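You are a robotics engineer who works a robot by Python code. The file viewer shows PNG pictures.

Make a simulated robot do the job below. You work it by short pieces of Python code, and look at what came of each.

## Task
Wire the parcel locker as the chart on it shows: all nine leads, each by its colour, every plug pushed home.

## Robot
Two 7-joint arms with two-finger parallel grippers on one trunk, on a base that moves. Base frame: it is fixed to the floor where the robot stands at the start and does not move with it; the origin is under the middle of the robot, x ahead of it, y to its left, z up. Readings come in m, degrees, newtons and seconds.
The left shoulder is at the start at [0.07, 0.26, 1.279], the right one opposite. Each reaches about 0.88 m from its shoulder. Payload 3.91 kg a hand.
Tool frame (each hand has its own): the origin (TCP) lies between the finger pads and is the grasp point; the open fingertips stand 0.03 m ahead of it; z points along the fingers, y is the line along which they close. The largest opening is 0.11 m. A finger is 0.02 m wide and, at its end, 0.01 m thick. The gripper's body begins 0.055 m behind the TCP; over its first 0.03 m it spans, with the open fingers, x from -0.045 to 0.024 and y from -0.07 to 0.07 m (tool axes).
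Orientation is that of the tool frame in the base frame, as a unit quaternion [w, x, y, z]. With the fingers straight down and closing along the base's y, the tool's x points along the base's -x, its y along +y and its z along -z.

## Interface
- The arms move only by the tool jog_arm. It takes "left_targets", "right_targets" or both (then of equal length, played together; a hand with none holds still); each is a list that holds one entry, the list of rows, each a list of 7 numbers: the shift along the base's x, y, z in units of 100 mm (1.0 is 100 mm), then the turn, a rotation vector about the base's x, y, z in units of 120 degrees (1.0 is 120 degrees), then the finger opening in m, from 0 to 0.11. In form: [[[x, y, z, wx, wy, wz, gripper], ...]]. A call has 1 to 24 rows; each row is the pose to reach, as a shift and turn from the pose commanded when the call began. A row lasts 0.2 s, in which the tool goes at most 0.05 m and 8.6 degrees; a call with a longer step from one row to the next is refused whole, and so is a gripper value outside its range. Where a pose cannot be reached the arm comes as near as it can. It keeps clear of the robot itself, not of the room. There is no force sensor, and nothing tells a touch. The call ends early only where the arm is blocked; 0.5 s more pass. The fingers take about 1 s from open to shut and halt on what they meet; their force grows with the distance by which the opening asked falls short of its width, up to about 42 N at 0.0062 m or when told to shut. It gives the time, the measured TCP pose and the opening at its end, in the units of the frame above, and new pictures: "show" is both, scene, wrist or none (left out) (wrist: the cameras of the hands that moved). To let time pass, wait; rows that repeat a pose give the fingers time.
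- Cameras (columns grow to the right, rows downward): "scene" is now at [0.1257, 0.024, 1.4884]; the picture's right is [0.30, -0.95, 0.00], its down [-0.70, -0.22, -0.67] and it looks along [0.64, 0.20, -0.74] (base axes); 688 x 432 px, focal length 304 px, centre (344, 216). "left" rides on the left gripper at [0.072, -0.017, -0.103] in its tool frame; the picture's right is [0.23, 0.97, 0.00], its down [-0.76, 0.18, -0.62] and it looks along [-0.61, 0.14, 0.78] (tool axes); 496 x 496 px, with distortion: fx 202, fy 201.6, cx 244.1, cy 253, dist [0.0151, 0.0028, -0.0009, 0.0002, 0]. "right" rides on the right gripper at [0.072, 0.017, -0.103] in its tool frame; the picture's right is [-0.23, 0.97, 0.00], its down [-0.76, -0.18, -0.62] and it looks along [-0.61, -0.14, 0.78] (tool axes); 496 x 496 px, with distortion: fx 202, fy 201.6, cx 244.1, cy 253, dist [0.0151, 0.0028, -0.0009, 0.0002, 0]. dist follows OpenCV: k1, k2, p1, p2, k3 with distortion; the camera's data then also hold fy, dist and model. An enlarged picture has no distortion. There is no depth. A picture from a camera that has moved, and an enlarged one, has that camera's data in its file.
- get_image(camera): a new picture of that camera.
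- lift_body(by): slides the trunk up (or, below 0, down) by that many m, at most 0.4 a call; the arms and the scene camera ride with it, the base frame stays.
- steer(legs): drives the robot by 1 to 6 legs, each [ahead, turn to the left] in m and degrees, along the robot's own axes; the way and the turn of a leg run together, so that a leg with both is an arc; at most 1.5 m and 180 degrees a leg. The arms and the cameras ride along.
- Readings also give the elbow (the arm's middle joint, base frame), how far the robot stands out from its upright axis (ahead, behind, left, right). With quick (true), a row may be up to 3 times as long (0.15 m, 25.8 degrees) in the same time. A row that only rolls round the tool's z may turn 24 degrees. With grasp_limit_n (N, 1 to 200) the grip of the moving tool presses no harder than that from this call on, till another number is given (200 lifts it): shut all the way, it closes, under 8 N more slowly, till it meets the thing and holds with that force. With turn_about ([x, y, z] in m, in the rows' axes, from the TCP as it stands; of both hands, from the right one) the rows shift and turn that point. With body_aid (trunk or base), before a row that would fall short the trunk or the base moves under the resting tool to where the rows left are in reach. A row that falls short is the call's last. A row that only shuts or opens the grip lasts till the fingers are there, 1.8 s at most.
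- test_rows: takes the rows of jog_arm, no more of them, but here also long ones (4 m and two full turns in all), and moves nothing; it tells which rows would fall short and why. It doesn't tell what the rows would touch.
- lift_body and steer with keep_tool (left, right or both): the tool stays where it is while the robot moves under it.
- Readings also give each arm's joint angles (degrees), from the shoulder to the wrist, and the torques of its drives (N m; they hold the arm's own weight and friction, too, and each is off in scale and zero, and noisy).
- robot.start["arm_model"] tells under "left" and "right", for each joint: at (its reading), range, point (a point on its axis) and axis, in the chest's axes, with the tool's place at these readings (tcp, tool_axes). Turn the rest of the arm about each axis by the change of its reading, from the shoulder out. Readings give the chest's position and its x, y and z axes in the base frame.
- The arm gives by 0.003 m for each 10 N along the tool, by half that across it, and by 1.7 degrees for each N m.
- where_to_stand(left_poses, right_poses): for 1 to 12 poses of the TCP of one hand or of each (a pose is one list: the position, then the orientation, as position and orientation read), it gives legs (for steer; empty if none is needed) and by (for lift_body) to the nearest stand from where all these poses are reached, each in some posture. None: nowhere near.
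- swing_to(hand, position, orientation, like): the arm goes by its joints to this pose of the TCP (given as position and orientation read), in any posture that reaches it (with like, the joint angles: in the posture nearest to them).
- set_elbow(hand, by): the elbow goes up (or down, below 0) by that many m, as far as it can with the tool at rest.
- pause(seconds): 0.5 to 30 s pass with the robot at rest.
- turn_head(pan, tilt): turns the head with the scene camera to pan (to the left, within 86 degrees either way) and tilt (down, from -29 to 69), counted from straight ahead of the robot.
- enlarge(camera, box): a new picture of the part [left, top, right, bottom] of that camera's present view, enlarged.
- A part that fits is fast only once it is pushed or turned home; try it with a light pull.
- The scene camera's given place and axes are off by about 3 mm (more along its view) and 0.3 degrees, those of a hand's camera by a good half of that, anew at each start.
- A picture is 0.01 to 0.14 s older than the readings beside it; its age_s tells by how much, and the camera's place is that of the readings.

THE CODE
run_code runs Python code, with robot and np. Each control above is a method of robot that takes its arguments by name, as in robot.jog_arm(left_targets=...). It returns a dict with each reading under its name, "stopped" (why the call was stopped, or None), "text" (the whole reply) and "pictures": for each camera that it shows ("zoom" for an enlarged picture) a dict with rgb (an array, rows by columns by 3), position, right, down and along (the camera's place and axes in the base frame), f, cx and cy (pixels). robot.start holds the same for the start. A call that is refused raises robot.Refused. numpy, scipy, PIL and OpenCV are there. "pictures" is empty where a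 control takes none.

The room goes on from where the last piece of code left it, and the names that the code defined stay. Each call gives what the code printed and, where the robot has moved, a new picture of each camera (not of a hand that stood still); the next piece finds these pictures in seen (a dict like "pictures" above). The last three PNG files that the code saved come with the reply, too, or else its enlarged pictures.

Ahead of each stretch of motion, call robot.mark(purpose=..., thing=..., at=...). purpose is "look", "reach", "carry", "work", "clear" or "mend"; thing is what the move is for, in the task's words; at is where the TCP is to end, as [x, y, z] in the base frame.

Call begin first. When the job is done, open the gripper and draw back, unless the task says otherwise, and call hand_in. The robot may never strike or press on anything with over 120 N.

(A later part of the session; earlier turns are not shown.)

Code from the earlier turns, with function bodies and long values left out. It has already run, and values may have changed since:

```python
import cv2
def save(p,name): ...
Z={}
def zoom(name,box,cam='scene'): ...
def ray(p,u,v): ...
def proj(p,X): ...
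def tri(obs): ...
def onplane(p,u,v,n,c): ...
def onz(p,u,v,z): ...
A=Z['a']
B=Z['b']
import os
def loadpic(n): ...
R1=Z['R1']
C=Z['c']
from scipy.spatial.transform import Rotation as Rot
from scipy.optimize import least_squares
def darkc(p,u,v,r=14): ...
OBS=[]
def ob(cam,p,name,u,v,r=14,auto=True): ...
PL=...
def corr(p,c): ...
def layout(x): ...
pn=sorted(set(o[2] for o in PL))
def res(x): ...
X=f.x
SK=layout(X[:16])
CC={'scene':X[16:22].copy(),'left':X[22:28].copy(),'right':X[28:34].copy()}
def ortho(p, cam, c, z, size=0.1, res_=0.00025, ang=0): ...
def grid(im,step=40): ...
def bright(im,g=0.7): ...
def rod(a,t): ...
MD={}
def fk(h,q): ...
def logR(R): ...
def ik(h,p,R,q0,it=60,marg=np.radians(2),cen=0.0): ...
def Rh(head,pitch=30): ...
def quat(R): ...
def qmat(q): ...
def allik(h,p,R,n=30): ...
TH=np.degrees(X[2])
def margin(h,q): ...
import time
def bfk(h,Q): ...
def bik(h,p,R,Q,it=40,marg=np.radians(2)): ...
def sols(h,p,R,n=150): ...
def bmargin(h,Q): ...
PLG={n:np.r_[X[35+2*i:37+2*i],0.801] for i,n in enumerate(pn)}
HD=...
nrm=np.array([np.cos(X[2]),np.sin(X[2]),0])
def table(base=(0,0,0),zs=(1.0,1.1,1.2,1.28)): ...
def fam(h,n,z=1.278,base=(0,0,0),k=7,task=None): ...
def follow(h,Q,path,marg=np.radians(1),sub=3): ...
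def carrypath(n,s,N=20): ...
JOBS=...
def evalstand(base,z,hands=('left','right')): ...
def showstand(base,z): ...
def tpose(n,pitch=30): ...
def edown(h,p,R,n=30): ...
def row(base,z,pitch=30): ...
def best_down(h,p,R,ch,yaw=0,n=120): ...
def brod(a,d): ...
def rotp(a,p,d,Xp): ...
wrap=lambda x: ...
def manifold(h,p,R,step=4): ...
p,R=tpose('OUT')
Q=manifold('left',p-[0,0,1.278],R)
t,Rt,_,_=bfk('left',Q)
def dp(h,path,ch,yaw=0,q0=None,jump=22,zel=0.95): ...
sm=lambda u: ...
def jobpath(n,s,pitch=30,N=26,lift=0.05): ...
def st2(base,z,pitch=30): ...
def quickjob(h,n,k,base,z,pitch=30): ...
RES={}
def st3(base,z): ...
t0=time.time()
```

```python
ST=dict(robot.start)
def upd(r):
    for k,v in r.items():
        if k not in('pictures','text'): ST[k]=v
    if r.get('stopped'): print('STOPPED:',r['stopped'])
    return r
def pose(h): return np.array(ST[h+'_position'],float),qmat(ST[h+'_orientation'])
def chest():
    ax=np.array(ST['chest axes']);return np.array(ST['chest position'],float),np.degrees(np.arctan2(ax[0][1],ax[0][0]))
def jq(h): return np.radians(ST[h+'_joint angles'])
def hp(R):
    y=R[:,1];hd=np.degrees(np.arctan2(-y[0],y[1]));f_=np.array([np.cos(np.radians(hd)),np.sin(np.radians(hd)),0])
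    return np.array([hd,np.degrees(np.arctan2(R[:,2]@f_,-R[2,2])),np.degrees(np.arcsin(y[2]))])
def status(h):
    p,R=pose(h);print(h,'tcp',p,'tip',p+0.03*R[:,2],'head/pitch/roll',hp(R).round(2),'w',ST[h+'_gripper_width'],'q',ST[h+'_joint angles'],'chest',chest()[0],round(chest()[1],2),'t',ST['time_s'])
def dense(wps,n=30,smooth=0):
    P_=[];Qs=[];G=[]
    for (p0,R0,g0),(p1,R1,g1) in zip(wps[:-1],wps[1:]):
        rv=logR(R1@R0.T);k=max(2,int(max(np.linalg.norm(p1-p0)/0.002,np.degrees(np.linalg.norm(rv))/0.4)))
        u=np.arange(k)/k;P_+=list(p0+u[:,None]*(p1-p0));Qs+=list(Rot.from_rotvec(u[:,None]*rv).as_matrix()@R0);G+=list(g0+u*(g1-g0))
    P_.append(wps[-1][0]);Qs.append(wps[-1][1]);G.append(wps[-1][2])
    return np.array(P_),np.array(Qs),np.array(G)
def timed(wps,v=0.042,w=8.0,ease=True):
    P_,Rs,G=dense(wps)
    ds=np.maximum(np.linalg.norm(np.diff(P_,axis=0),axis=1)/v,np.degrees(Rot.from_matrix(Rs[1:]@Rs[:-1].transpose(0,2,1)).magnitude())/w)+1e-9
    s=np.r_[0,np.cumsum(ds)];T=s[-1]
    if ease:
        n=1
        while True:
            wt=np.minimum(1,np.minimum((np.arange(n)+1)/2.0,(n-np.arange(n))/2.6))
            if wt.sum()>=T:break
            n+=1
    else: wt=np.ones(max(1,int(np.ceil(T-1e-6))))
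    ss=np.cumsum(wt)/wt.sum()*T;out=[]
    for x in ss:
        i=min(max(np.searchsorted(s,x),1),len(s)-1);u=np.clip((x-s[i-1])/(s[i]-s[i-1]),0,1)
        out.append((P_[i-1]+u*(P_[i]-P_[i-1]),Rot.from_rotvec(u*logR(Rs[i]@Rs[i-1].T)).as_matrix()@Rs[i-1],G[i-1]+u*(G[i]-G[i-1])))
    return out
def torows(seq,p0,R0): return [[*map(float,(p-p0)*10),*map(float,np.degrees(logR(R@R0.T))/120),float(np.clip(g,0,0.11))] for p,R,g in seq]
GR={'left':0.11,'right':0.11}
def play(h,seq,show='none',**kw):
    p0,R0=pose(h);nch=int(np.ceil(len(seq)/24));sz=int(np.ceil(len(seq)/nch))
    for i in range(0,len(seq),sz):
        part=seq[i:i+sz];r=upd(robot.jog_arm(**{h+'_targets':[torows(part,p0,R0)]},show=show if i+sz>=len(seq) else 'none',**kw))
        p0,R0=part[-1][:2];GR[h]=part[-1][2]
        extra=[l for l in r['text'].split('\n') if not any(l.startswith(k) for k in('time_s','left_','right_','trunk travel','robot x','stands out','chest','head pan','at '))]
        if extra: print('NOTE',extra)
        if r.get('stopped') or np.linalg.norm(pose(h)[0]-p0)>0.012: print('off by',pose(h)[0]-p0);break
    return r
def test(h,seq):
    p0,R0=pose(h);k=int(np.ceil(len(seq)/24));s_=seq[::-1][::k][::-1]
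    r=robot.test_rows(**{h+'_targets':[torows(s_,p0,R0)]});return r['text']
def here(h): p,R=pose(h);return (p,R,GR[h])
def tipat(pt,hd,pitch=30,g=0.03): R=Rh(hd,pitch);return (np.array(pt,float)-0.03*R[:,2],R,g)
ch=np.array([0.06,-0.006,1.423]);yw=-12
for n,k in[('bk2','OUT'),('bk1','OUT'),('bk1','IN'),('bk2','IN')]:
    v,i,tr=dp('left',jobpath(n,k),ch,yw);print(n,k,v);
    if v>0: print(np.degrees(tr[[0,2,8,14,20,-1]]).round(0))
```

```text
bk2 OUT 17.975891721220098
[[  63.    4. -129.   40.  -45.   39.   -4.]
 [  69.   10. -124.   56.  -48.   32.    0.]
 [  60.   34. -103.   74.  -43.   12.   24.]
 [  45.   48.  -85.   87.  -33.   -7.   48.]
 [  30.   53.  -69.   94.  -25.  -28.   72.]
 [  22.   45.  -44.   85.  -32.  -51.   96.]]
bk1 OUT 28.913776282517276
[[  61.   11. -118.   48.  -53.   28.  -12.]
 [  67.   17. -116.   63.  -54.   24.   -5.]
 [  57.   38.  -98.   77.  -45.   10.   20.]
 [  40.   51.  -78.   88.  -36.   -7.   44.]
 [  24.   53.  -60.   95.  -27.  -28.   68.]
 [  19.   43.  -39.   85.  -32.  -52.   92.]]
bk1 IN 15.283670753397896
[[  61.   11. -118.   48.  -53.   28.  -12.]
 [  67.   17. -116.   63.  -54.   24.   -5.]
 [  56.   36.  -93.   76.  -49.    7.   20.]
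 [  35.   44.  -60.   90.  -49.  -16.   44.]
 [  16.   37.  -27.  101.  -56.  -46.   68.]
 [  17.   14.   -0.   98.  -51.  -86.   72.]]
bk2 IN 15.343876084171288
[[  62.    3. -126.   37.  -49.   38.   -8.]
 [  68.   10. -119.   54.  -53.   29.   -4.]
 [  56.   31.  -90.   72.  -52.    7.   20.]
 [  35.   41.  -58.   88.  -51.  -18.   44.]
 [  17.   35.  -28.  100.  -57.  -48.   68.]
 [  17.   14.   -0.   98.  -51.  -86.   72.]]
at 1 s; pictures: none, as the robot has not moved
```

```python
ch0=np.array([0,0,1.423])
QH={'left':np.radians([52,42,-92,85,-45,4,26]),'right':np.radians([15,25,-15,100,15,-75,-20])}
for h,q in QH.items():
    q0=np.radians(robot.start[h+'_joint angles'])
    Q=q0+np.linspace(0,1,9)[:,None]*(q-q0);t,Rt,P_,A_=bfk(h,Q)
    print(h,hp(Rt[-1]));print(np.hstack([t+ch0,P_[:,3]+ch0,P_[:,5]+ch0]).round(2))
```

```text
left [-98.2796  31.4505  -1.2317]
[[0.5  0.42 1.46 0.25 0.45 1.7  0.5  0.42 1.65]
 [0.46 0.55 1.43 0.18 0.53 1.67 0.44 0.56 1.62]
 [0.41 0.63 1.35 0.13 0.59 1.61 0.38 0.66 1.54]
 [0.37 0.66 1.25 0.1  0.62 1.53 0.34 0.71 1.43]
 [0.36 0.64 1.13 0.09 0.64 1.44 0.32 0.7  1.3 ]
 [0.37 0.56 1.02 0.12 0.63 1.36 0.34 0.64 1.19]
 [0.39 0.45 0.94 0.17 0.6  1.29 0.38 0.55 1.1 ]
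 [0.41 0.33 0.9  0.24 0.55 1.25 0.42 0.43 1.06]
 [0.43 0.22 0.88 0.31 0.49 1.24 0.45 0.32 1.04]]
right [ 12.2642  37.1368 -33.6844]
[[ 0.31 -0.05  1.41  0.37 -0.29  1.66  0.31 -0.05  1.6 ]
 [ 0.32  0.04  1.41  0.41 -0.3   1.58  0.34 -0.04  1.58]
 [ 0.35  0.1   1.45  0.44 -0.32  1.5   0.38 -0.05  1.56]
 [ 0.42  0.12  1.5   0.44 -0.33  1.41  0.42 -0.07  1.54]
 [ 0.53  0.07  1.52  0.43 -0.35  1.32  0.47 -0.1   1.49]
 [ 0.64 -0.02  1.47  0.39 -0.37  1.25  0.51 -0.15  1.43]
 [ 0.71 -0.15  1.35  0.33 -0.38  1.18  0.53 -0.21  1.35]
 [ 0.7  -0.29  1.19  0.27 -0.4   1.13  0.52 -0.28  1.26]
 [ 0.6  -0.41  1.04  0.19 -0.41  1.1   0.48 -0.35  1.17]]
at 1 s; pictures: none, as the robot has not moved
```

```python
def nearq(h,p,R,qref,ch=None,yaw=None,wm=1.0):
    if ch is None: ch,yaw=chest()
    Rb=Rot.from_euler('z',yaw,degrees=True).as_matrix();Q=manifold(h,Rb.T@(p-ch),Rb.T@R,2)
    if not len(Q): return None
    m=MD[h];c=((Q-qref)**2).sum(1)*0.3+wm*(np.exp(-(Q-m['rg'][:,0])/0.25)+np.exp(-(m['rg'][:,1]-Q)/0.25)).sum(1)
    return Q[np.argmin(c)]
TL=(np.array([0.39,0.30,0.96]),Rh(-80,30));TR=(np.array([0.36,-0.42,1.02]),Rh(25,30))
qL=nearq('left',*TL,QH['left'],ch0,0);qR=nearq('right',*TR,QH['right'],ch0,0)
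print(np.degrees(qL).round(0),np.degrees(qR).round(0))
robot.mark(purpose="reach",thing="black lead",at=TL[0].tolist())
r=upd(robot.lift_body(by=0.145));status('left')
try:
    r=upd(robot.swing_to(hand='right',position=TR[0].tolist(),orientation=quat(TR[1]),like=np.degrees(qR).tolist()));status('right')
except robot.Refused as e: print('R refused',e)
try:
    r=upd(robot.swing_to(hand='left',position=TL[0].tolist(),orientation=quat(TL[1]),like=np.degrees(qL).tolist()));status('left')
except robot.Refused as e: print('L refused',e)
print(r['text'])
```

```text
[ 47.  63. -83. 109. -42.  -6.  42.] [  4.  84. -45. 126. -25. -27.  80.]
left tcp [0.497  0.4198 1.4549] tip [0.497  0.4198 1.4249] head/pitch/roll [-0.11  0.    0.  ] w 0.1099 q [-28.1, 146.9, 33.1, 87.3, -81.6, 48.1, 122.0] chest [-0.0001 -0.0001  1.4205] 0.0 t 3.7
right tcp [ 0.36   -0.4192  1.0193] tip [ 0.3736 -0.4128  0.9933] head/pitch/roll [24.91 30.07  0.13] w 0.1098 q [5.9, 83.9, -47.2, 125.6, -23.8, -26.4, 79.6] chest [0.0002 0.0001 1.4255] 0.0 t 8.3
left tcp [0.3905 0.2998 0.9607] tip [0.3932 0.2849 0.9348] head/pitch/roll [-79.75  30.2    0.01] w 0.1099 q [44.4, 62.9, -78.9, 109.2, -44.0, -6.5, 41.7] chest [ 0.0002 -0.0006  1.4229] 0.0 t 12.5
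time_s: 12.5
left_position: [0.3905, 0.2998, 0.9607]
left_orientation: [0.2, 0.619, 0.741, -0.167]
left_gripper_width: 0.1099
left_joint angles: [44.4, 62.9, -78.9, 109.2, -44.0, -6.5, 41.7]
left_joint torques: [13.03, 10.25, 7.64, 3.05, 0.64, 0.35, 0.18]
left_elbow: [0.2145, 0.581, 1.2858]
right_position: [0.36, -0.4189, 1.0193]
right_orientation: [0.253, -0.209, 0.943, 0.057]
right_gripper_width: 0.1098
right_joint angles: [6.2, 84.1, -47.1, 125.9, -24.2, -26.4, 79.9]
right_joint torques: [4.63, 16.87, 7.12, 1.23, 0.96, -0.2, 0.19]
right_elbow: [0.0984, -0.636, 1.3631]
trunk travel left (down, up): [-0.934, 0.006]
robot x, y, heading: [-0.0008, 0.0014, -0.1]
stands out: [0.461, 0.284, 0.657, 0.707]
chest position: [0.0002, -0.0006, 1.4229]
chest axes: [[1.0, 0.0, -0.0001], [0.0, 1.0, -0.0001], [0.0001, 0.0001, 1.0]]
head pan, tilt: [17.5, 24.0]
at 13 s; pictures: scene, right, left
```

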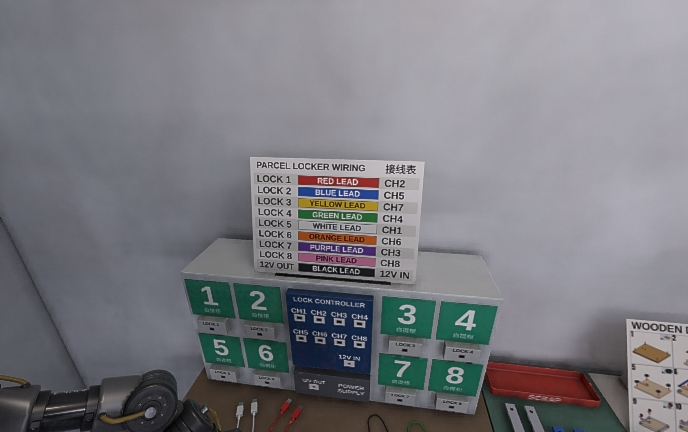

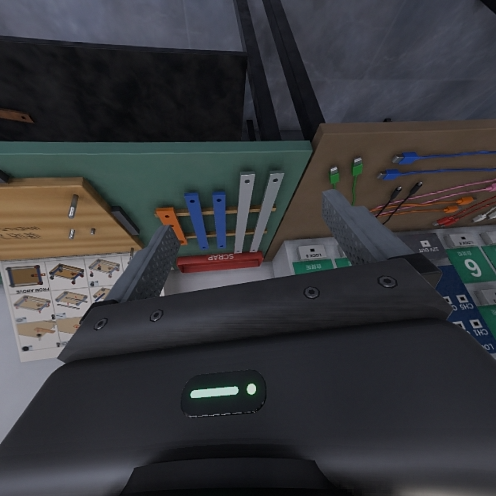

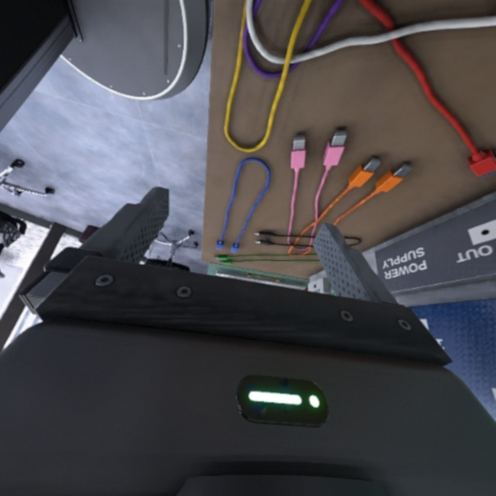

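```python
def zat(cam,Xc,half,name=None,base=None):
    b=base or robot.get_image(camera=cam)['pictures'][cam]
    u,v=proj(corr(b,CC[cam]),np.array(Xc));H_,W_=b['rgb'].shape[:2];hx=half*W_/H_;hy=half
    u=np.clip(u,hx,W_-hx);v=np.clip(v,hy,H_-hy)
    r=robot.enlarge(camera=cam,box=[int(round(u-hx)),int(round(v-hy)),int(round(u+hx)),int(round(v+hy))]);p=r['pictures']['zoom']
    if name: Z[name]=p
    return p
for nm,c in[('sL',(SK['L1']+SK['L6'])/2),('sC',(SK['C2']+SK['OUT'])/2-[0,0.025,0]),('sR',(SK['L3']+SK['L8'])/2)]:
    p=zat('scene',c,60,nm)
    for n in SK:
        u,v=proj(corr(p,CC['scene']),SK[n])
        if 20<u<668 and 20<v<412:
            q=darkc(p,u,v,14 if n not in('IN','OUT') else 8);print(nm,n,np.round([u,v],1),None if q is None else np.round(np.array(q)-[u,v],1))
zat('left',(0.52,0.265,0.8),70,'l_po')
zat('left',SK['OUT'],45,'l_out')
zat('right',SK['L8']*0.5+SK['L7']*0.5,60,'r_78')
```

```text
sL L1 [241.2 115. ] [0.1 0.3]
sL L5 [281.7 287.3] [0.1 0.3]
sL C1 [556.2  74.8] [0.  0.3]
sL C5 [562.4 148.4] [0.  0.3]
sL L2 [412.9 133.9] [0.1 0.3]
sL L6 [439.8 308.2] [0.1 0.4]
sL C2 [627.1  81.9] [0.  0.3]
sL C6 [630.8 155.9] [-0.   0.3]
sL OUT [607.9 322.8] [-0.   0.5]
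sC C1 [253.8  71.2] [0.  0.4]
sC C5 [260.  144.8] [0.1 0.3]
sC L2 [110.5 130.3] [0.1 0.3]
sC L6 [137.4 304.6] [0.2 0.4]
sC C2 [324.7  78.3] [0.  0.3]
sC C6 [328.4 152.3] [0.  0.3]
sC L3 [633.1 187.9] [0.  0.4]
sC L7 [615.1 367.8] [-0.   0.5]
sC C3 [396.9  85.6] [0.  0.4]
sC C7 [398.1 160. ] [0.  0.3]
sC C4 [470.4  92.9] [0.  0.4]
sC C8 [469.  167.8] [-0.   0.4]
sC IN [433.4 236.3] [-0.   0.3]
sC OUT [305.5 319.2] [0.  0.5]
sR L3 [257.2 138.8] [0.1 0.4]
sR L7 [239.4 317.9] [-0.   0.5]
sR C3 [22.2 37. ] [0.  0.4]
sR C7 [ 23.4 111.1] [0.  0.3]
sR L4 [461.5 161.3] [0.1 0.5]
sR L8 [424.6 342.5] [0.1 0.6]
sR C4 [95.3 44.3] [0.  0.4]
sR C8 [ 94.  118.8] [-0.   0.4]
sR IN [ 58.5 187. ] [-0.   0.3]
at 13 s; pictures: 032_zoom.png, 034_zoom.png, 036_zoom.png
```

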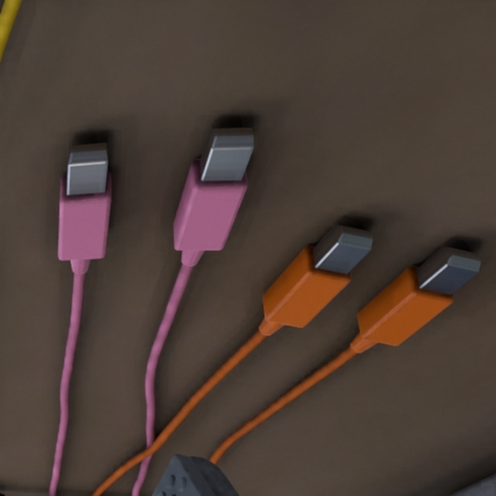

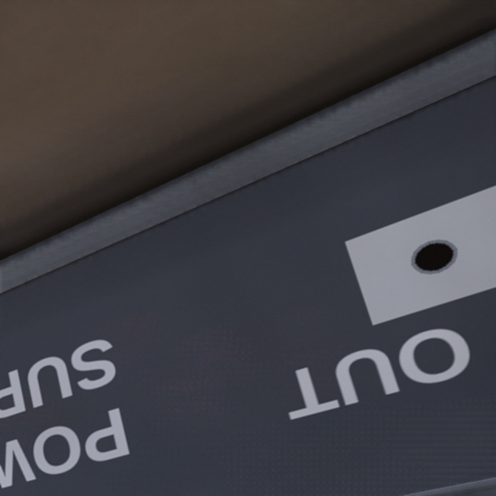

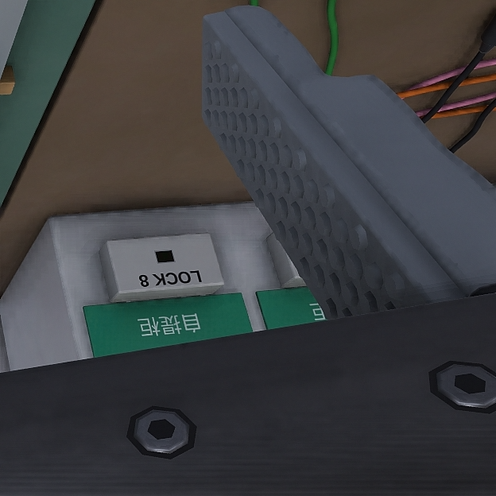

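```python
def autoob(cam,p,names=None,r=14,tol=6):
    for n in names or SK:
        pc=corr(p,CC[cam])
        if (SK[n]-pc['position'])@pc['along']<0.02: continue
        u,v=proj(pc,SK[n]);H_,W_=p['rgb'].shape[:2]
        if r<u<W_-r and r<v<H_-r:
            q=darkc(p,u,v,r if n not in('IN','OUT') else max(8,int(r*0.6)))
            if q is not None and np.hypot(q[0]-u,q[1]-v)<tol: OBS.append((cam,p,n,*q))
            else: print('miss',cam,n,np.round([u,v]),q)
for nm in('sL','sC','sR'): autoob('scene',Z[nm])
ob('left',Z['l_out'],'OUT',434,256,30);ob('right',Z['r_78'],'L8',164,256,14)
PL+=[('left',Z['l_po'],'pk2',84,230),('left',Z['l_po'],'pk1',207,218),('left',Z['l_po'],'o2',306,297),('left',Z['l_po'],'o1',405,315)]
f=least_squares(res,X,loss='soft_l1');X=f.x
print(f.cost,np.std(f.fun)); print(X[:16],np.degrees(X[2]));print(X[16:34].reshape(3,6),X[34])
print(np.sqrt(np.diag(np.linalg.inv(f.jac.T@f.jac)))[:35])
SK=layout(X[:16]);CC={'scene':X[16:22].copy(),'left':X[22:28].copy(),'right':X[28:34].copy()}
for i,n in enumerate(pn):
    if n in('o1','o2','pk1','pk2'):print(n,X[35+2*i:37+2*i])
print(f.fun[:2*len(OBS)].reshape(-1,2)[-2:], f.fun[2*len(OBS):2*len(OBS)+2*len(PL)].reshape(-1,2)[-4:])
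ims=[grid(bright(ortho(Z['l_po'],'left',X[35+2*pn.index(n):37+2*pn.index(n)],X[34],size=0.06,res_=0.000125,ang=HD[n])),40) for n in('pk2','pk1','o2')]
save(np.hstack(ims),'o.png')
```

```text
17.503233278189377 0.4058227531360647
[ 0.7042  0.2474  0.1591  0.8533  1.0429  0.1949  0.3349  0.0002  1.1147  1.0448  0.052  -0.052   0.9718  0.0524  0.8601  0.0017] 9.116969872789776
[[ 0.0018 -0.0014  0.0015  0.0069 -0.0023  0.0059]
 [-0.0022 -0.0003  0.0015  0.0001 -0.0033  0.0002]
 [ 0.0004  0.0004  0.0008  0.0008  0.0013  0.0027]] 0.8090677738187552
[0.0006 0.001  0.001  0.0012 0.0011 0.0002 0.0003 0.0005 0.0011 0.0011 0.0001 0.0002 0.0012 0.0003 0.0012 0.0006 0.0012 0.0012 0.0004 0.0008 0.0011 0.0004
 0.001  0.001  0.0007 0.0017 0.0012 0.001  0.0015 0.0015 0.0016 0.0021 0.0023 0.0022 0.0013]
o1 [0.5842 0.2714]
o2 [0.5464 0.2619]
pk1 [0.4914 0.2728]
pk2 [0.4591 0.2508]
[[ 0.0611  0.0174]
 [-0.4382 -1.265 ]] [[-0.5246 -0.4977]
 [-0.142  -0.0407]
 [-0.7118  0.0413]
 [-0.3103  0.6603]]
at 13 s; pictures: o.png
```

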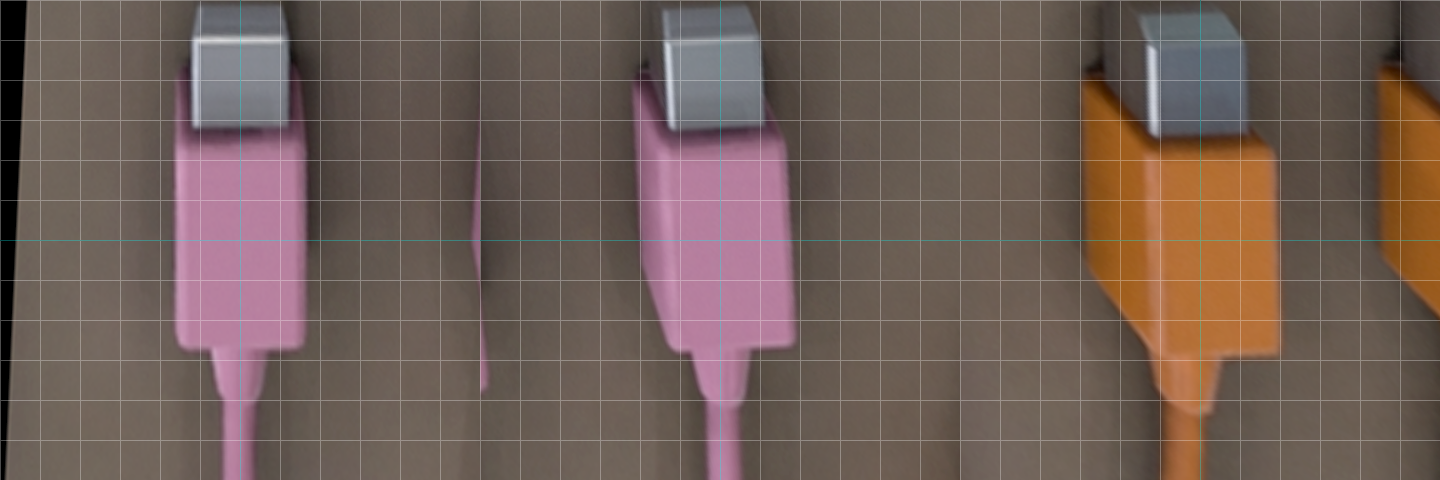

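```python
DIM=dict(Lb=0.026,Wb=0.016,Hb=0.012,Lt=0.011,Wt=0.012,Ht=0.007,rb=0.001,rt=0.0004)
def boxes(D): return [(np.zeros(3),np.array([D['Lb'],D['Wb'],D['Hb']])/2,D['rb']),(np.array([D['Lb']/2+D['Lt']/2-0.001,0,0]),np.array([D['Lt']+0.002,D['Wt'],D['Ht']])/2,D['rt'])]
def hitbox(o,Pp,c,hs):
    d=Pp-o
    with np.errstate(divide='ignore',invalid='ignore'):
        t1=(c-hs-o)/d;t2=(c+hs-o)/d
    tn=np.minimum(t1,t2).max(1);tf=np.maximum(t1,t2).min(1);return (tn<tf)&(tn<0.9995)&(tf>0),(tn<tf)&(tf>0)
def edgespec(D,o,ns=7):
    sp=[]
    for bi,(c,hs,rr) in enumerate(boxes(D)):
        for ax in range(3):
            a1,a2=[k for k in range(3) if k!=ax]
            for s1 in(1,-1):
                for s2 in(1,-1):
                    if bi==1 and ax!=0 and (s1 if a1==0 else s2)==-1: continue
                    v1=s1*(o[a1]-c[a1])>hs[a1];v2=s2*(o[a2]-c[a2])>hs[a2]
                    if v1!=v2:
                        for u in np.linspace(-0.8,0.8,ns): sp.append((bi,ax,s1,s2,u))
    return sp
def edgepts(D,o,sp):
    B_=boxes(D);Pp=np.zeros((len(sp),3));T=np.zeros((len(sp),3));Nn=np.zeros((len(sp),3))
    for i,(bi,ax,s1,s2,u) in enumerate(sp):
        c,hs,rr=B_[bi];a1,a2=[k for k in range(3) if k!=ax];p=c.copy();p[ax]+=u*(hs[ax]-rr);p[a1]+=s1*(hs[a1]-rr);p[a2]+=s2*(hs[a2]-rr)
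        v=p-o;n=np.zeros(3);n[a1]=-v[a2];n[a2]=v[a1];n/=np.linalg.norm(n)
        if n[a1]*s1+n[a2]*s2<0:n=-n
        Pp[i]=p+rr*n;T[i,ax]=1;Nn[i]=n
    return Pp,T,Nn
def visible(D,o,sp,Pp,Nn,extra=()):
    B_=boxes(D);bi=np.array([s[0] for s in sp]);ok=np.ones(len(sp),bool);Po=Pp+Nn*0.0003
    for j,(c,hs,rr) in enumerate(B_): ok&=~(hitbox(o,Po,c,hs+0.0003)[0]&(bi!=j))
    ok&=~hitbox(o,Po,np.array([-D['Lb']/2-0.006,0,0]),np.array([0.006,0.004,0.004]))[1]
    ok&=~hitbox(o,Po,np.array([-D['Lb']/2-0.03,0,0]),np.array([0.02,0.0035,0.0035]))[0]
    for f_ in extra: ok&=~f_(Po)
    return ok
def prep(p):
    if 'lab' not in p: p['lab']=cv2.GaussianBlur(cv2.cvtColor((p['rgb']/255.).astype(np.float32),cv2.COLOR_RGB2Lab),(0,0),0.8)*np.array([1,1.3,1.3],np.float32)
    return p['lab']
def search(p,uv,nn,rad):
    im=prep(p);s=np.arange(-rad-1,rad+1.01,0.25);tt=np.stack([-nn[:,1],nn[:,0]],1);acc=0
    for w in(-1.5,0,1.5):
        q=(uv[:,None]+s[None,:,None]*nn[:,None]+w*tt[:,None]-0.5).astype(np.float32)
        acc=acc+cv2.remap(im,q[...,0],q[...,1],cv2.INTER_LINEAR,borderMode=cv2.BORDER_REPLICATE)/3
    g=np.linalg.norm(acc[:,8:]-acc[:,:-8],axis=2);s=s[4:-4];j=np.argmax(g*np.exp(-0.5*(s/(rad*0.9))**2),1)
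    off=np.zeros(len(uv));st=np.zeros(len(uv))
    for i in range(len(uv)):
        a=j[i]
        while a+1<len(s) and g[i,a+1]>g[i,a]:a+=1
        while a>0 and g[i,a-1]>g[i,a]:a-=1
        lo,hi=max(a-6,0),min(a+7,len(s));w=np.clip(g[i,lo:hi]-0.6*g[i,a],0,None)+1e-9;off[i]=(w*s[lo:hi]).sum()/w.sum();st[i]=g[i,a] if 0<a<len(s)-1 else 0
    return off,st
def Rp(h_,p_,r_): return Rot.from_euler('ZYX',[h_,p_,r_],degrees=True).as_matrix()
def measure_edges(pc,c,R,D,radmm,extra=()):
    o=R.T@(pc['position']-c);sp=edgespec(D,o);Pp,T,Nn=edgepts(D,o,sp);ok=visible(D,o,sp,Pp,Nn,[(lambda Po,f_=f_:f_(Po@R.T+c,pc['position'])) for f_ in extra])
    uv=proj(pc,Pp@R.T+c);t=proj(pc,(Pp+T*0.001)@R.T+c)-uv;t/=np.linalg.norm(t,axis=1)[:,None];nn=np.stack([-t[:,1],t[:,0]],1)
    H_,W_=pc['rgb'].shape[:2];ok&=(uv[:,0]>3)&(uv[:,0]<W_-3)&(uv[:,1]>3)&(uv[:,1]<H_-3)
    sc=pc['f']/((c-pc['position'])@pc['along'])/1000
    off,st=search(pc,uv,nn,max(2.0,radmm*sc));ok&=st>2.5
    return [s for s,k in zip(sp,ok) if k],(uv+off[:,None]*nn)[ok],nn[ok],sc
def eres(pc,c,R,D,m):
    sp,q,nn,sc=m
    if not len(sp): return np.zeros(0)
    Pp,_,_=edgepts(D,R.T@(pc['position']-c),sp);return ((np.atleast_2d(proj(pc,Pp@R.T+c))-q)*nn).sum(1)/max(0.5,0.12*sc)
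def draw(pc,c,R,D=None,m=None,size=400,half=0.032):
    D=D or DIM;u,v=proj(pc,c+R[:,0]*0.003);hw=half*pc['f']/((c-pc['position'])@pc['along']);k=size/(2*hw)
    M=np.array([[k,0,size/2-k*(u-0.5)-0.5],[0,k,size/2-k*(v-0.5)-0.5]]);im=bright(cv2.warpAffine(pc['rgb'],M,(size,size),flags=cv2.INTER_CUBIC));tf=lambda q:(np.atleast_2d(q)-[u,v])*k+size/2-0.5
    o=R.T@(pc['position']-c);sp=edgespec(D,o,9);Pp,T,Nn=edgepts(D,o,sp);ok=visible(D,o,sp,Pp,Nn)
    for q in tf(proj(pc,Pp[ok]@R.T+c)): cv2.circle(im,tuple(np.round(q*8).astype(int)),9,(0,255,255),-1,cv2.LINE_AA,3)
    if m is not None and len(m[0]):
        for q in tf(m[1]): cv2.circle(im,tuple(np.round(q*8).astype(int)),7,(255,0,0),-1,cv2.LINE_AA,3)
    return im
views={'pk2':[('left',Z['l_po']),('scene',B),('right',Z['R2'])],'pk1':[('left',Z['l_po']),('scene',B),('right',Z['R2'])],'o2':[('left',Z['l_po']),('scene',B)],'o1':[('left',Z['l_po']),('scene',B)],'y1':[('scene',A),('left',Z['L2'])],'g1':[('scene',C),('right',R1)]}
for v in views.values():
    for cam,p in v: prep(p)
keys=['Lb','Wb','Hb','Lt','Wt','Ht']
xp=np.r_[[DIM[k] for k in keys],X[34]-0.006,np.concatenate([np.r_[X[35+2*pn.index(n):37+2*pn.index(n)],HD[n]] for n in views])]
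def unpack(x):
    D=dict(DIM);D.update(zip(keys,x[:6]));return D,{n:(np.r_[x[7+3*i:9+3*i],x[6]],Rp(x[9+3*i],0,0)) for i,n in enumerate(views)}
for rad in(2.5,1.5,1.0,0.8):
    D,Ps=unpack(xp);ms=[(n,corr(p,CC[cam]),measure_edges(corr(p,CC[cam]),*Ps[n],D,rad)) for n,v in views.items() for cam,p in v]
    def rr(x):
        D,Ps=unpack(x);return np.concatenate([eres(pc,*Ps[n],D,m) for n,pc,m in ms])
    f=least_squares(rr,xp,loss='cauchy',x_scale=np.r_[np.full(7,1e-3),np.tile([1e-3,1e-3,1],len(views))],max_nfev=12);xp=f.x;print(rad,xp[:7]*1000,np.median(abs(f.fun)))
D,Ps=unpack(xp);print(xp[7:].reshape(-1,3))
ims=[draw(pc,*Ps[n],D,m) for n,pc,m in ms]
save(np.vstack([np.hstack(ims[0:4]),np.hstack(ims[6:10]),np.hstack(ims[10:14])]),'o.png')
```

```text
2.5 [ 25.5618  15.6925  12.6779  11.4758  11.5058   9.2819 804.7934] 0.8029133180367004
1.5 [ 25.6787  15.7846  12.5426  11.3296  11.3533   9.4864 804.8616] 0.5304822941233758
1.0 [ 25.6588  15.8619  12.4755  11.3317  11.3248   9.4665 804.8493] 0.5369422973798632
0.8 [ 25.6601  15.8442  12.5047  11.3212  11.2957   9.4765 804.8429] 0.5204919476779966
[[   0.4588    0.2515  121.3646]
 [   0.4916    0.2736  117.4867]
 [   0.547     0.2619  103.5737]
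 [   0.5847    0.2713  102.6041]
 [   0.3323    0.5091   97.1569]
 [   0.4791   -0.1469 -141.3609]]
at 13 s; pictures: o.png
```

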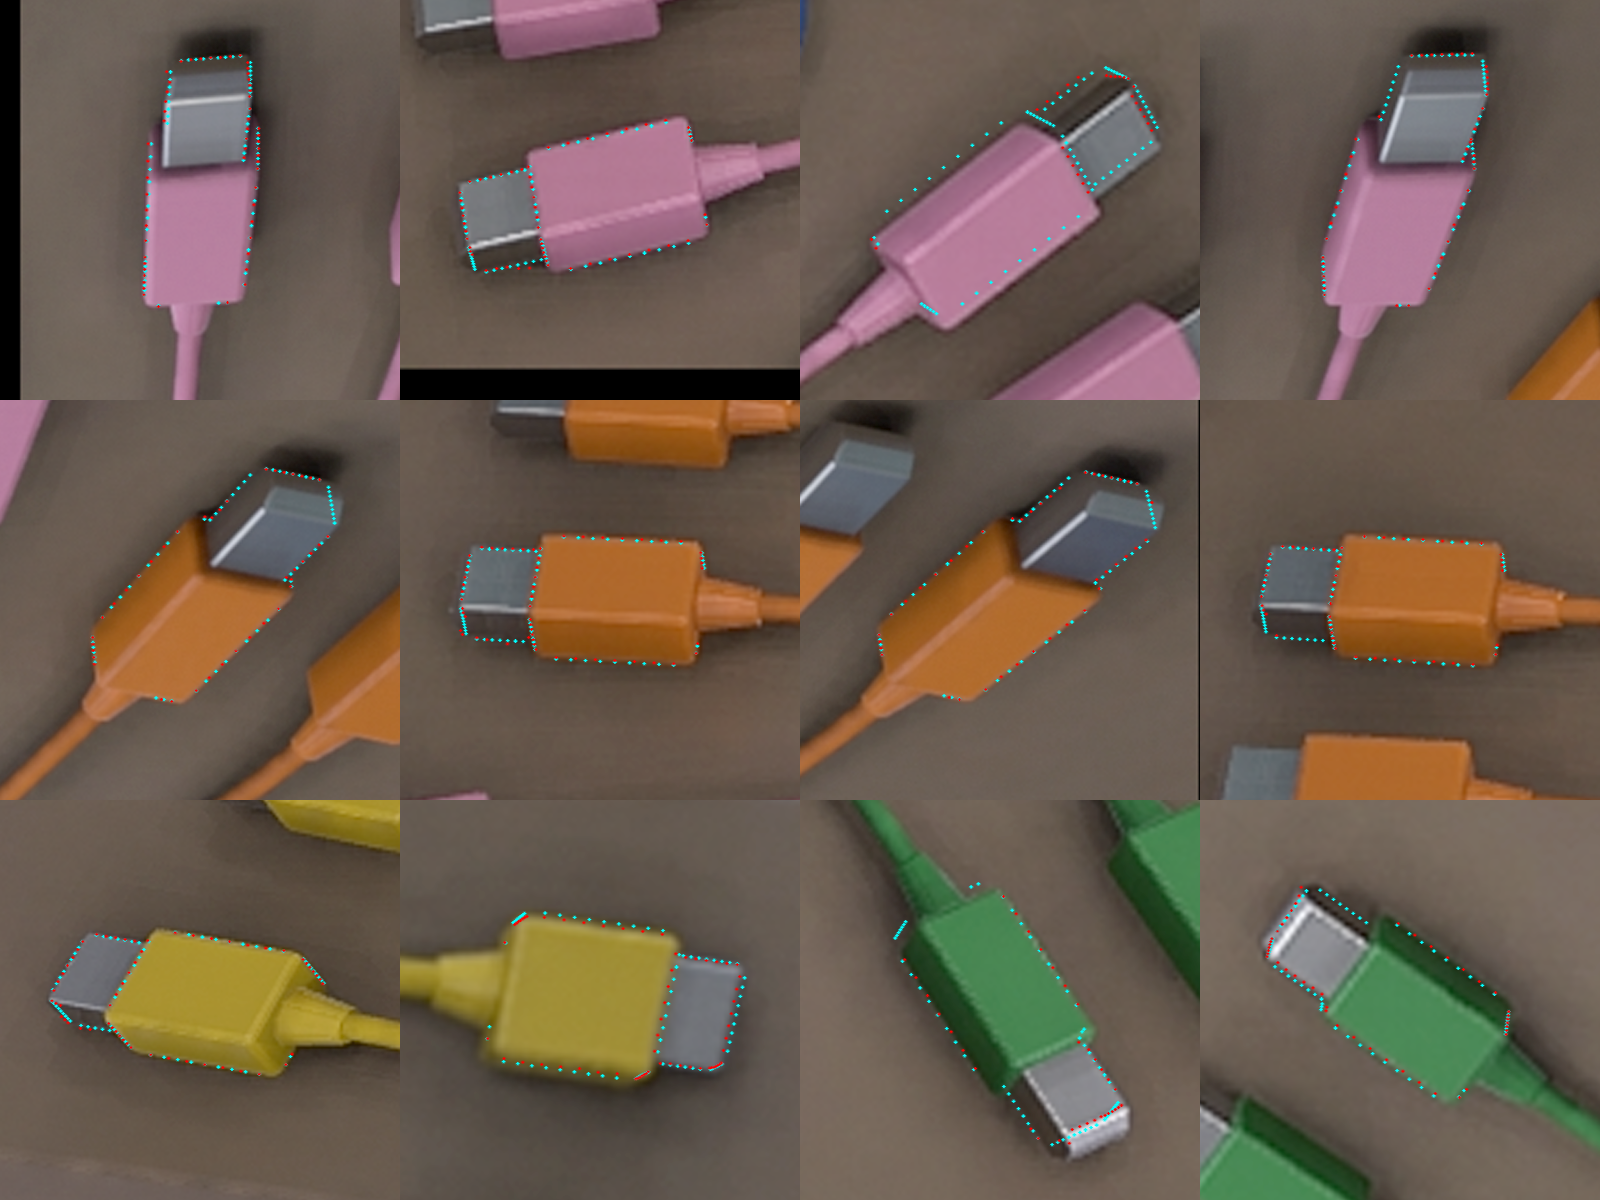

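```python
DIM.update(Lb=0.026,Wb=0.016,Hb=0.0128,Lt=0.0113,Wt=0.0116,Ht=0.0096)
robot.mark(purpose="reach",thing="black lead",at=[0.504,0.206,0.96])
upd(robot.turn_head(pan=32,tilt=54))
r=upd(robot.steer(legs=[[0.06,-12]]));print(r['text']);status('left')
p=zat('scene',(0.53,0.03,0.803),36,'s_bk',r['pictures']['scene'])
p2=zat('left',(0.53,0.03,0.803),42,'l_bk')
ims=[grid(bright(ortho(q,c,(0.53,0.03),0.8035,ang=-156,size=0.1,res_=0.0002)),50) for q,c in((p,'scene'),(p2,'left'))]
save(np.hstack(ims),'o.png')
```

```text
time_s: 15.8
left_position: [0.5035, 0.206, 0.9601]
left_orientation: [0.18, 0.697, 0.669, -0.185]
left_gripper_width: 0.1099
left_joint angles: [44.6, 62.6, -78.9, 109.2, -44.5, -6.7, 41.6]
left_joint torques: [12.82, 10.26, 7.28, 3.23, 0.9, 0.34, 0.13]
left_elbow: [0.3927, 0.5184, 1.2858]
right_position: [0.3218, -0.4919, 1.0203]
right_orientation: [0.258, -0.108, 0.96, 0.03]
right_gripper_width: 0.1098
right_joint angles: [6.2, 84.1, -47.1, 125.9, -24.2, -26.4, 79.9]
right_joint torques: [4.33, 17.28, 7.2, 1.27, 1.13, -0.26, 0.18]
right_elbow: [0.0177, -0.6464, 1.3643]
trunk travel left (down, up): [-0.933, 0.007]
robot x, y, heading: [0.0589, -0.0072, -12.1]
stands out: [0.46, 0.284, 0.657, 0.707]
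chest position: [0.0577, -0.0044, 1.4229]
chest axes: [[0.9779, -0.2093, 0.001], [0.2093, 0.9779, -0.0004], [-0.0009, 0.0006, 1.0]]
head pan, tilt: [32.0, 54.0]
left tcp [0.5035 0.206  0.9601] tip [0.503  0.191  0.9341] head/pitch/roll [-92.3   29.92   0.19] w 0.1099 q [44.6, 62.6, -78.9, 109.2, -44.5, -6.7, 41.6] chest [ 0.0577 -0.0044  1.4229] -12.08 t 15.8
at 16 s; pictures: scene, right, left, o.png
```

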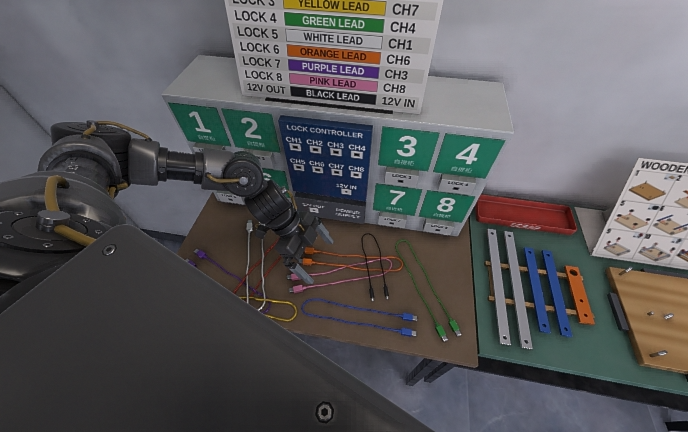

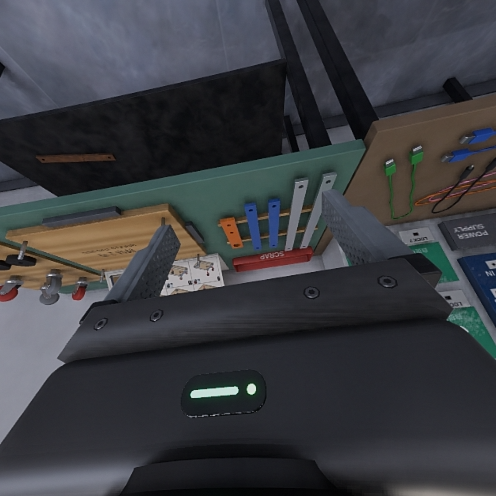

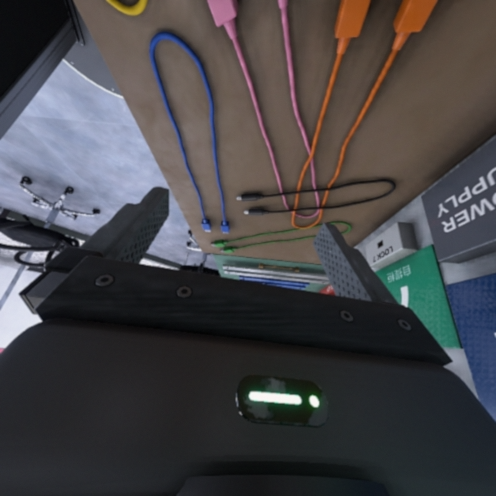

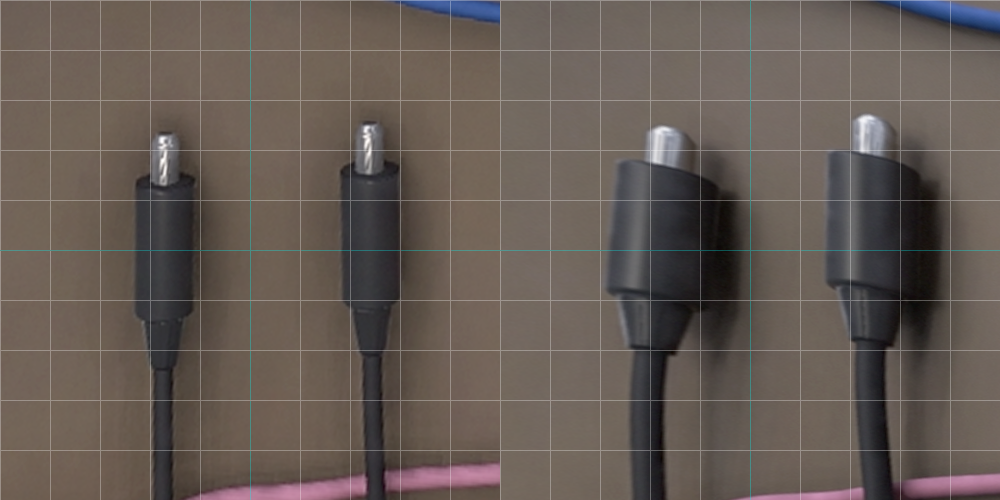

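```python
TH=np.degrees(X[2]);nrm=np.array([np.cos(X[2]),np.sin(X[2]),0]);lat=np.array([-np.sin(X[2]),np.cos(X[2]),0]);UP=np.array([0,0,1.])
ZT=0.7982
PLG['bk1']=np.array([0.5184,0.0511,0.8035]);PLG['bk2']=np.array([0.537,0.0146,0.8035]);HD['bk1']=-155.5;HD['bk2']=-156.3
def curve(a,b,hd0,hd1,pitch=30,g=(0.03,0.03),n=24,zpow=1.0,bump=0,pitch1=None,side=None):
    out=[]
    for u in np.linspace(0,1,n+1)[1:]:
        p=a+(b-a)*u;p[2]=a[2]+(b[2]-a[2])*u**zpow+bump*np.sin(np.pi*u)
        if side is not None: p=p+side*np.sin(np.pi*u)
        out.append(tipat(p,hd0+(hd1-hd0)*u,pitch if pitch1 is None else pitch+(pitch1-pitch)*u,g[0]+(g[1]-g[0])*min(1,u*1.3)))
    return out
def tip(h): p,R=pose(h);return p+0.03*R[:,2]
h='left';pre=np.r_[PLG['bk1'][:2],ZT+0.04]
w1=[here(h)]+curve(tip(h),pre,hp(pose(h)[1])[0],HD['bk1'],g=(0.11,0.032),zpow=1.3)
w2=[tipat(np.r_[pre[:2],ZT+0.006],HD['bk1']),tipat(pre,HD['bk1'])]+curve(pre,SK['OUT']-0.05*nrm,HD['bk1'],TH,bump=0.02)+[tipat(SK['OUT']-0.013*nrm,TH)]
seq=timed(w1);print(len(seq));print(test(h,timed(w1+w2)))
```

```text
10
every row is in reach
at 16 s; pictures: scene
```

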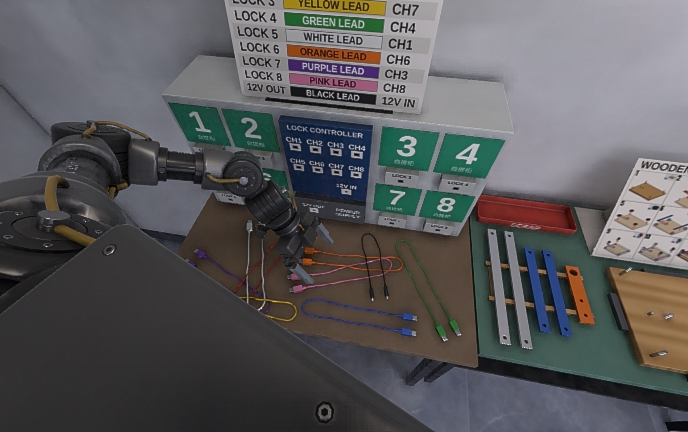

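```python
robot.mark(purpose="reach",thing="black lead, first plug",at=tipat(np.r_[pre[:2],ZT+0.006],HD['bk1'])[0].tolist())
r=play(h,seq);status(h)
p=zat('left',PLG['bk1']*0.7+PLG['bk2']*0.3+[0,0,0.012],60,'l_bk2')
ims=[grid(bright(ortho(q,c,PLG['bk1'],0.8038,ang=HD['bk1'],size=0.1,res_=0.0002)),50) for q,c in((p,'left'),)]
save(np.hstack([cv2.resize(p['rgb'],(500,500))]+ims),'o.png')
```

```text
NOTE ["left joints allow a turn about the tool's z of: [190.0, -200.0]"]
left tcp [0.5297 0.0558 0.8641] tip [0.5161 0.0496 0.8381] head/pitch/roll [-155.38   29.89    0.  ] w 0.0315 q [59.7, 17.2, -100.6, 56.0, -65.4, 15.7, -15.8] chest [ 0.0578 -0.0064  1.4236] -12.09 t 18.7
at 19 s; pictures: scene, left, o.png
```

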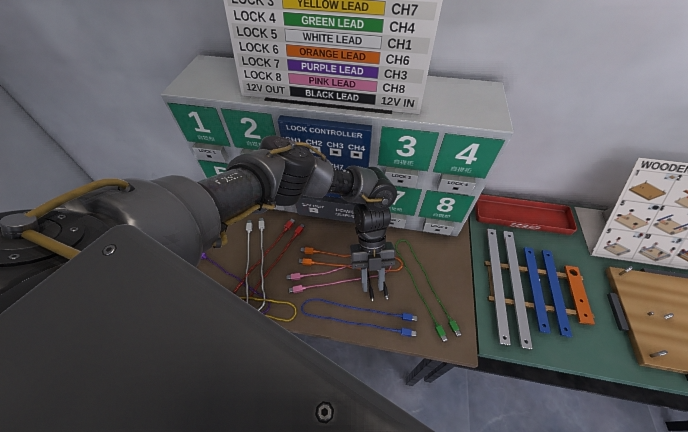

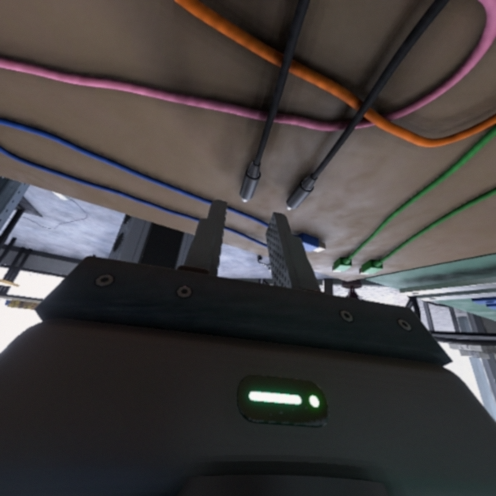

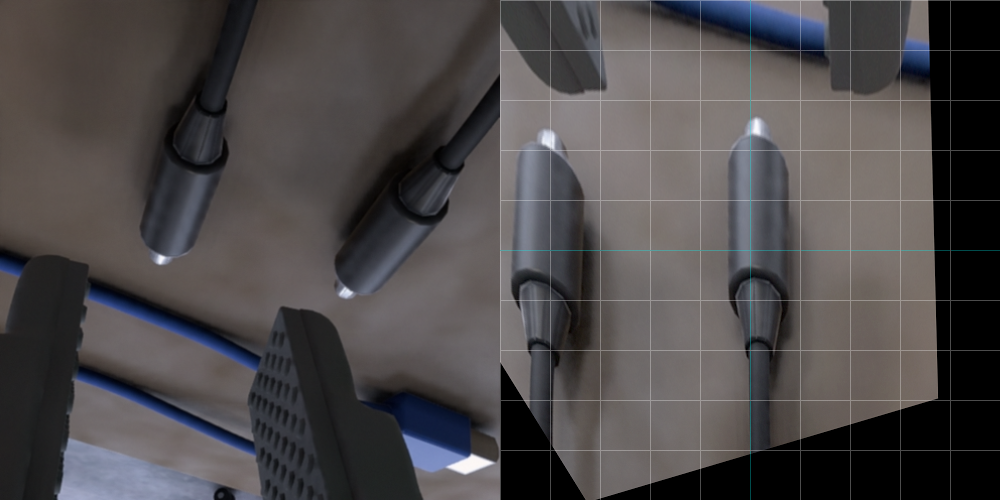

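```python
BAR=dict(kind='bar',Lb=0.026,R=0.00575,Lt=0.0105,r=0.00275,rb=0.0005)
_edgespec,_edgepts,_visible=edgespec,edgepts,visible
def bar_spec(D,o,ns=7):
    sp=[('side',s,u) for s in(1,-1) for u in np.linspace(-0.85,0.85,ns)]+[('pin',s,u) for s in(1,-1) for u in np.linspace(0.1,0.7,4)]
    for e in(1,-1): sp+=[('cap',e,a) for a in np.linspace(-1.2,1.2,7)]
    sp+=[('tip',0,a) for a in np.linspace(-1.0,1.0,5)]
    return sp
def bar_pts(D,o,sp):
    ex=np.array([1.,0,0]);v=o*[0,1,1];d=np.linalg.norm(v);v=v/d;w=np.cross(ex,v);Pp=[];T=[];Nn=[]
    for k,s,u in sp:
        if k in('side','pin'):
            r_=D['R'] if k=='side' else D['r'];n=v*r_/d+s*w*np.sqrt(1-(r_/d)**2);x=u*D['Lb']/2 if k=='side' else D['Lb']/2+u*D['Lt']
            Pp.append(ex*x+r_*n);T.append(ex);Nn.append(n)
        elif k=='cap':
            sg=-1 if s*o[0]>D['Lb']/2 else 1
            n=sg*v*np.cos(u)+w*np.sin(u);t=np.cross(ex,n);p=ex*s*(D['Lb']/2-D['rb'])+(D['R']-D['rb'])*n;m=np.cross(t,p-o);m/=np.linalg.norm(m);m*=np.sign(m@(n+s*ex))
            Pp.append(p+D['rb']*m);T.append(t);Nn.append(m)
        else:
            c=ex*(D['Lb']/2+D['Lt']-D['r']);l=(c-o)/np.linalg.norm(c-o);a=ex-l*(ex@l);a/=np.linalg.norm(a);b=np.cross(l,a);n=a*np.cos(u)+b*np.sin(u)
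            Pp.append(c+D['r']*n);T.append(np.cross(l,n));Nn.append(n)
    return np.array(Pp),np.array(T),np.array(Nn)
def hitcyl(o,Pp,x0,x1,r_):
    t=np.linspace(0.6,0.9995,400);Q=o+t[None,:,None]*(Pp-o)[:,None];return ((Q[...,0]>x0)&(Q[...,0]<x1)&(np.hypot(Q[...,1],Q[...,2])<r_)).any(1)
def bar_vis(D,o,sp,Pp,Nn,extra=()):
    Po=Pp+Nn*0.0004;k=np.array([s[0] for s in sp]);L=D['Lb']/2;far=o+(Po-o)*1.08
    ok=~(hitcyl(o,Po,-L,L,D['R']+0.0002)&((k=='pin')|(k=='tip')))
    ok&=~(hitcyl(o,far,L,L+D['Lt'],D['r']+0.0004)&(k=='cap'))&~hitcyl(o,far,-L-0.011,-L-0.0005,0.0045)&~hitcyl(o,Po,-L-0.04,-L-0.01,0.0035)
    for f_ in extra: ok&=~f_(Po)
    return ok
def edgespec(D,o,ns=7): return (bar_spec if D.get('kind') else _edgespec)(D,o,ns)
def edgepts(D,o,sp): return (bar_pts if D.get('kind') else _edgepts)(D,o,sp)
def visible(D,o,sp,Pp,Nn,extra=()): return (bar_vis if D.get('kind') else _visible)(D,o,sp,Pp,Nn,extra)
def fitplug(vs,c,ang,D,free='xyh',rads=(3,2,1.2,0.8),extra=(),prior=None,dimfree=()):
    x=np.r_[c,ang,[D[k] for k in dimfree]].astype(float);idx=['xyzhpr'.index(k) for k in free]+list(range(6,6+len(dimfree)));x00=x.copy()
    sc=np.r_[1e-3,1e-3,1e-3,1,1,1,[1e-3]*len(dimfree)];pcs=[]
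    for cam,p in vs: prep(p);pcs.append(corr(p,CC[cam]))
    def un(x): D_=dict(D);D_.update(zip(dimfree,x[6:]));return x[:3],Rp(*x[3:6]),D_
    for rad in rads:
        ms=[measure_edges(pc,*un(x),rad,extra) for pc in pcs]
        def rr(y):
            z=x.copy();z[idx]=y*sc[idx];out=[eres(pc,*un(z),m) for pc,m in zip(pcs,ms)]
            out.append((z[idx]-x00[idx])/sc[idx]/(prior if prior is not None else 10));return np.concatenate(out)
        f=least_squares(rr,x[idx]/sc[idx],loss='cauchy',max_nfev=15,diff_step=None);x[idx]=f.x*sc[idx]
    sd=np.sqrt(np.diag(np.linalg.inv(f.jac.T@f.jac)))
    return x,np.hstack([draw(pc,*un(x),m) for pc,m in zip(pcs,ms)]),(round(float(np.median(abs(f.fun))),2),len(f.fun),sd.round(2))
x,im,q=fitplug([('left',Z['l_bk2']),('left',Z['l_bk']),('scene',Z['s_bk'])],PLG['bk1']+[-0.0007,0.0015,0],[HD['bk1'],0,0],BAR,'xyzh',dimfree=('Lb','R','Lt','r'));print(x,q)
x2,im2,q=fitplug([('left',Z['l_bk2']),('left',Z['l_bk']),('scene',Z['s_bk'])],PLG['bk2']+[-0.0007,0.0015,0],[HD['bk2'],0,0],BAR,'xyzh',dimfree=('Lb','R','Lt','r'));print(x2,q)
def fingers_overlay(p,cam,k=2,w=None):
    pc=corr(p,CC[cam]);t,R=pose(cam);w=w or ST[cam+'_gripper_width'];im=bright(cv2.resize(p['rgb'],None,fx=k,fy=k,interpolation=cv2.INTER_CUBIC),0.55)
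    for s in(1,-1):
        q=proj(pc,t+np.array([[0.01,s*w/2,-0.02],[0.01,s*w/2,0.03],[-0.01,s*w/2,0.03],[-0.01,s*w/2,-0.02]])@R.T)*k-0.5
        cv2.polylines(im,[np.round(q*8).astype(np.int32)],False,(0,255,0),1,cv2.LINE_AA,3)
    return im
save(np.vstack([im,im2]),'o.png');save(fingers_overlay(Z['l_bk2'],'left'),'f.png')
```

```text
[   0.5159    0.0513    0.8046 -156.9762    0.        0.        0.0262    0.0052    0.0088    0.0015] (0.71, 81, array([0.09, 0.08, 0.1 , 0.27, 0.19, 0.05, 0.14, 0.1 ]))
[   0.5359    0.0153    0.8026 -155.0591    0.        0.        0.0259    0.0073    0.0095    0.0001] (1.22, 84, array([0.09, 0.11, 0.1 , 0.34, 0.22, 0.06, 0.21, 0.11]))
at 19 s; pictures: o.png, f.png
```

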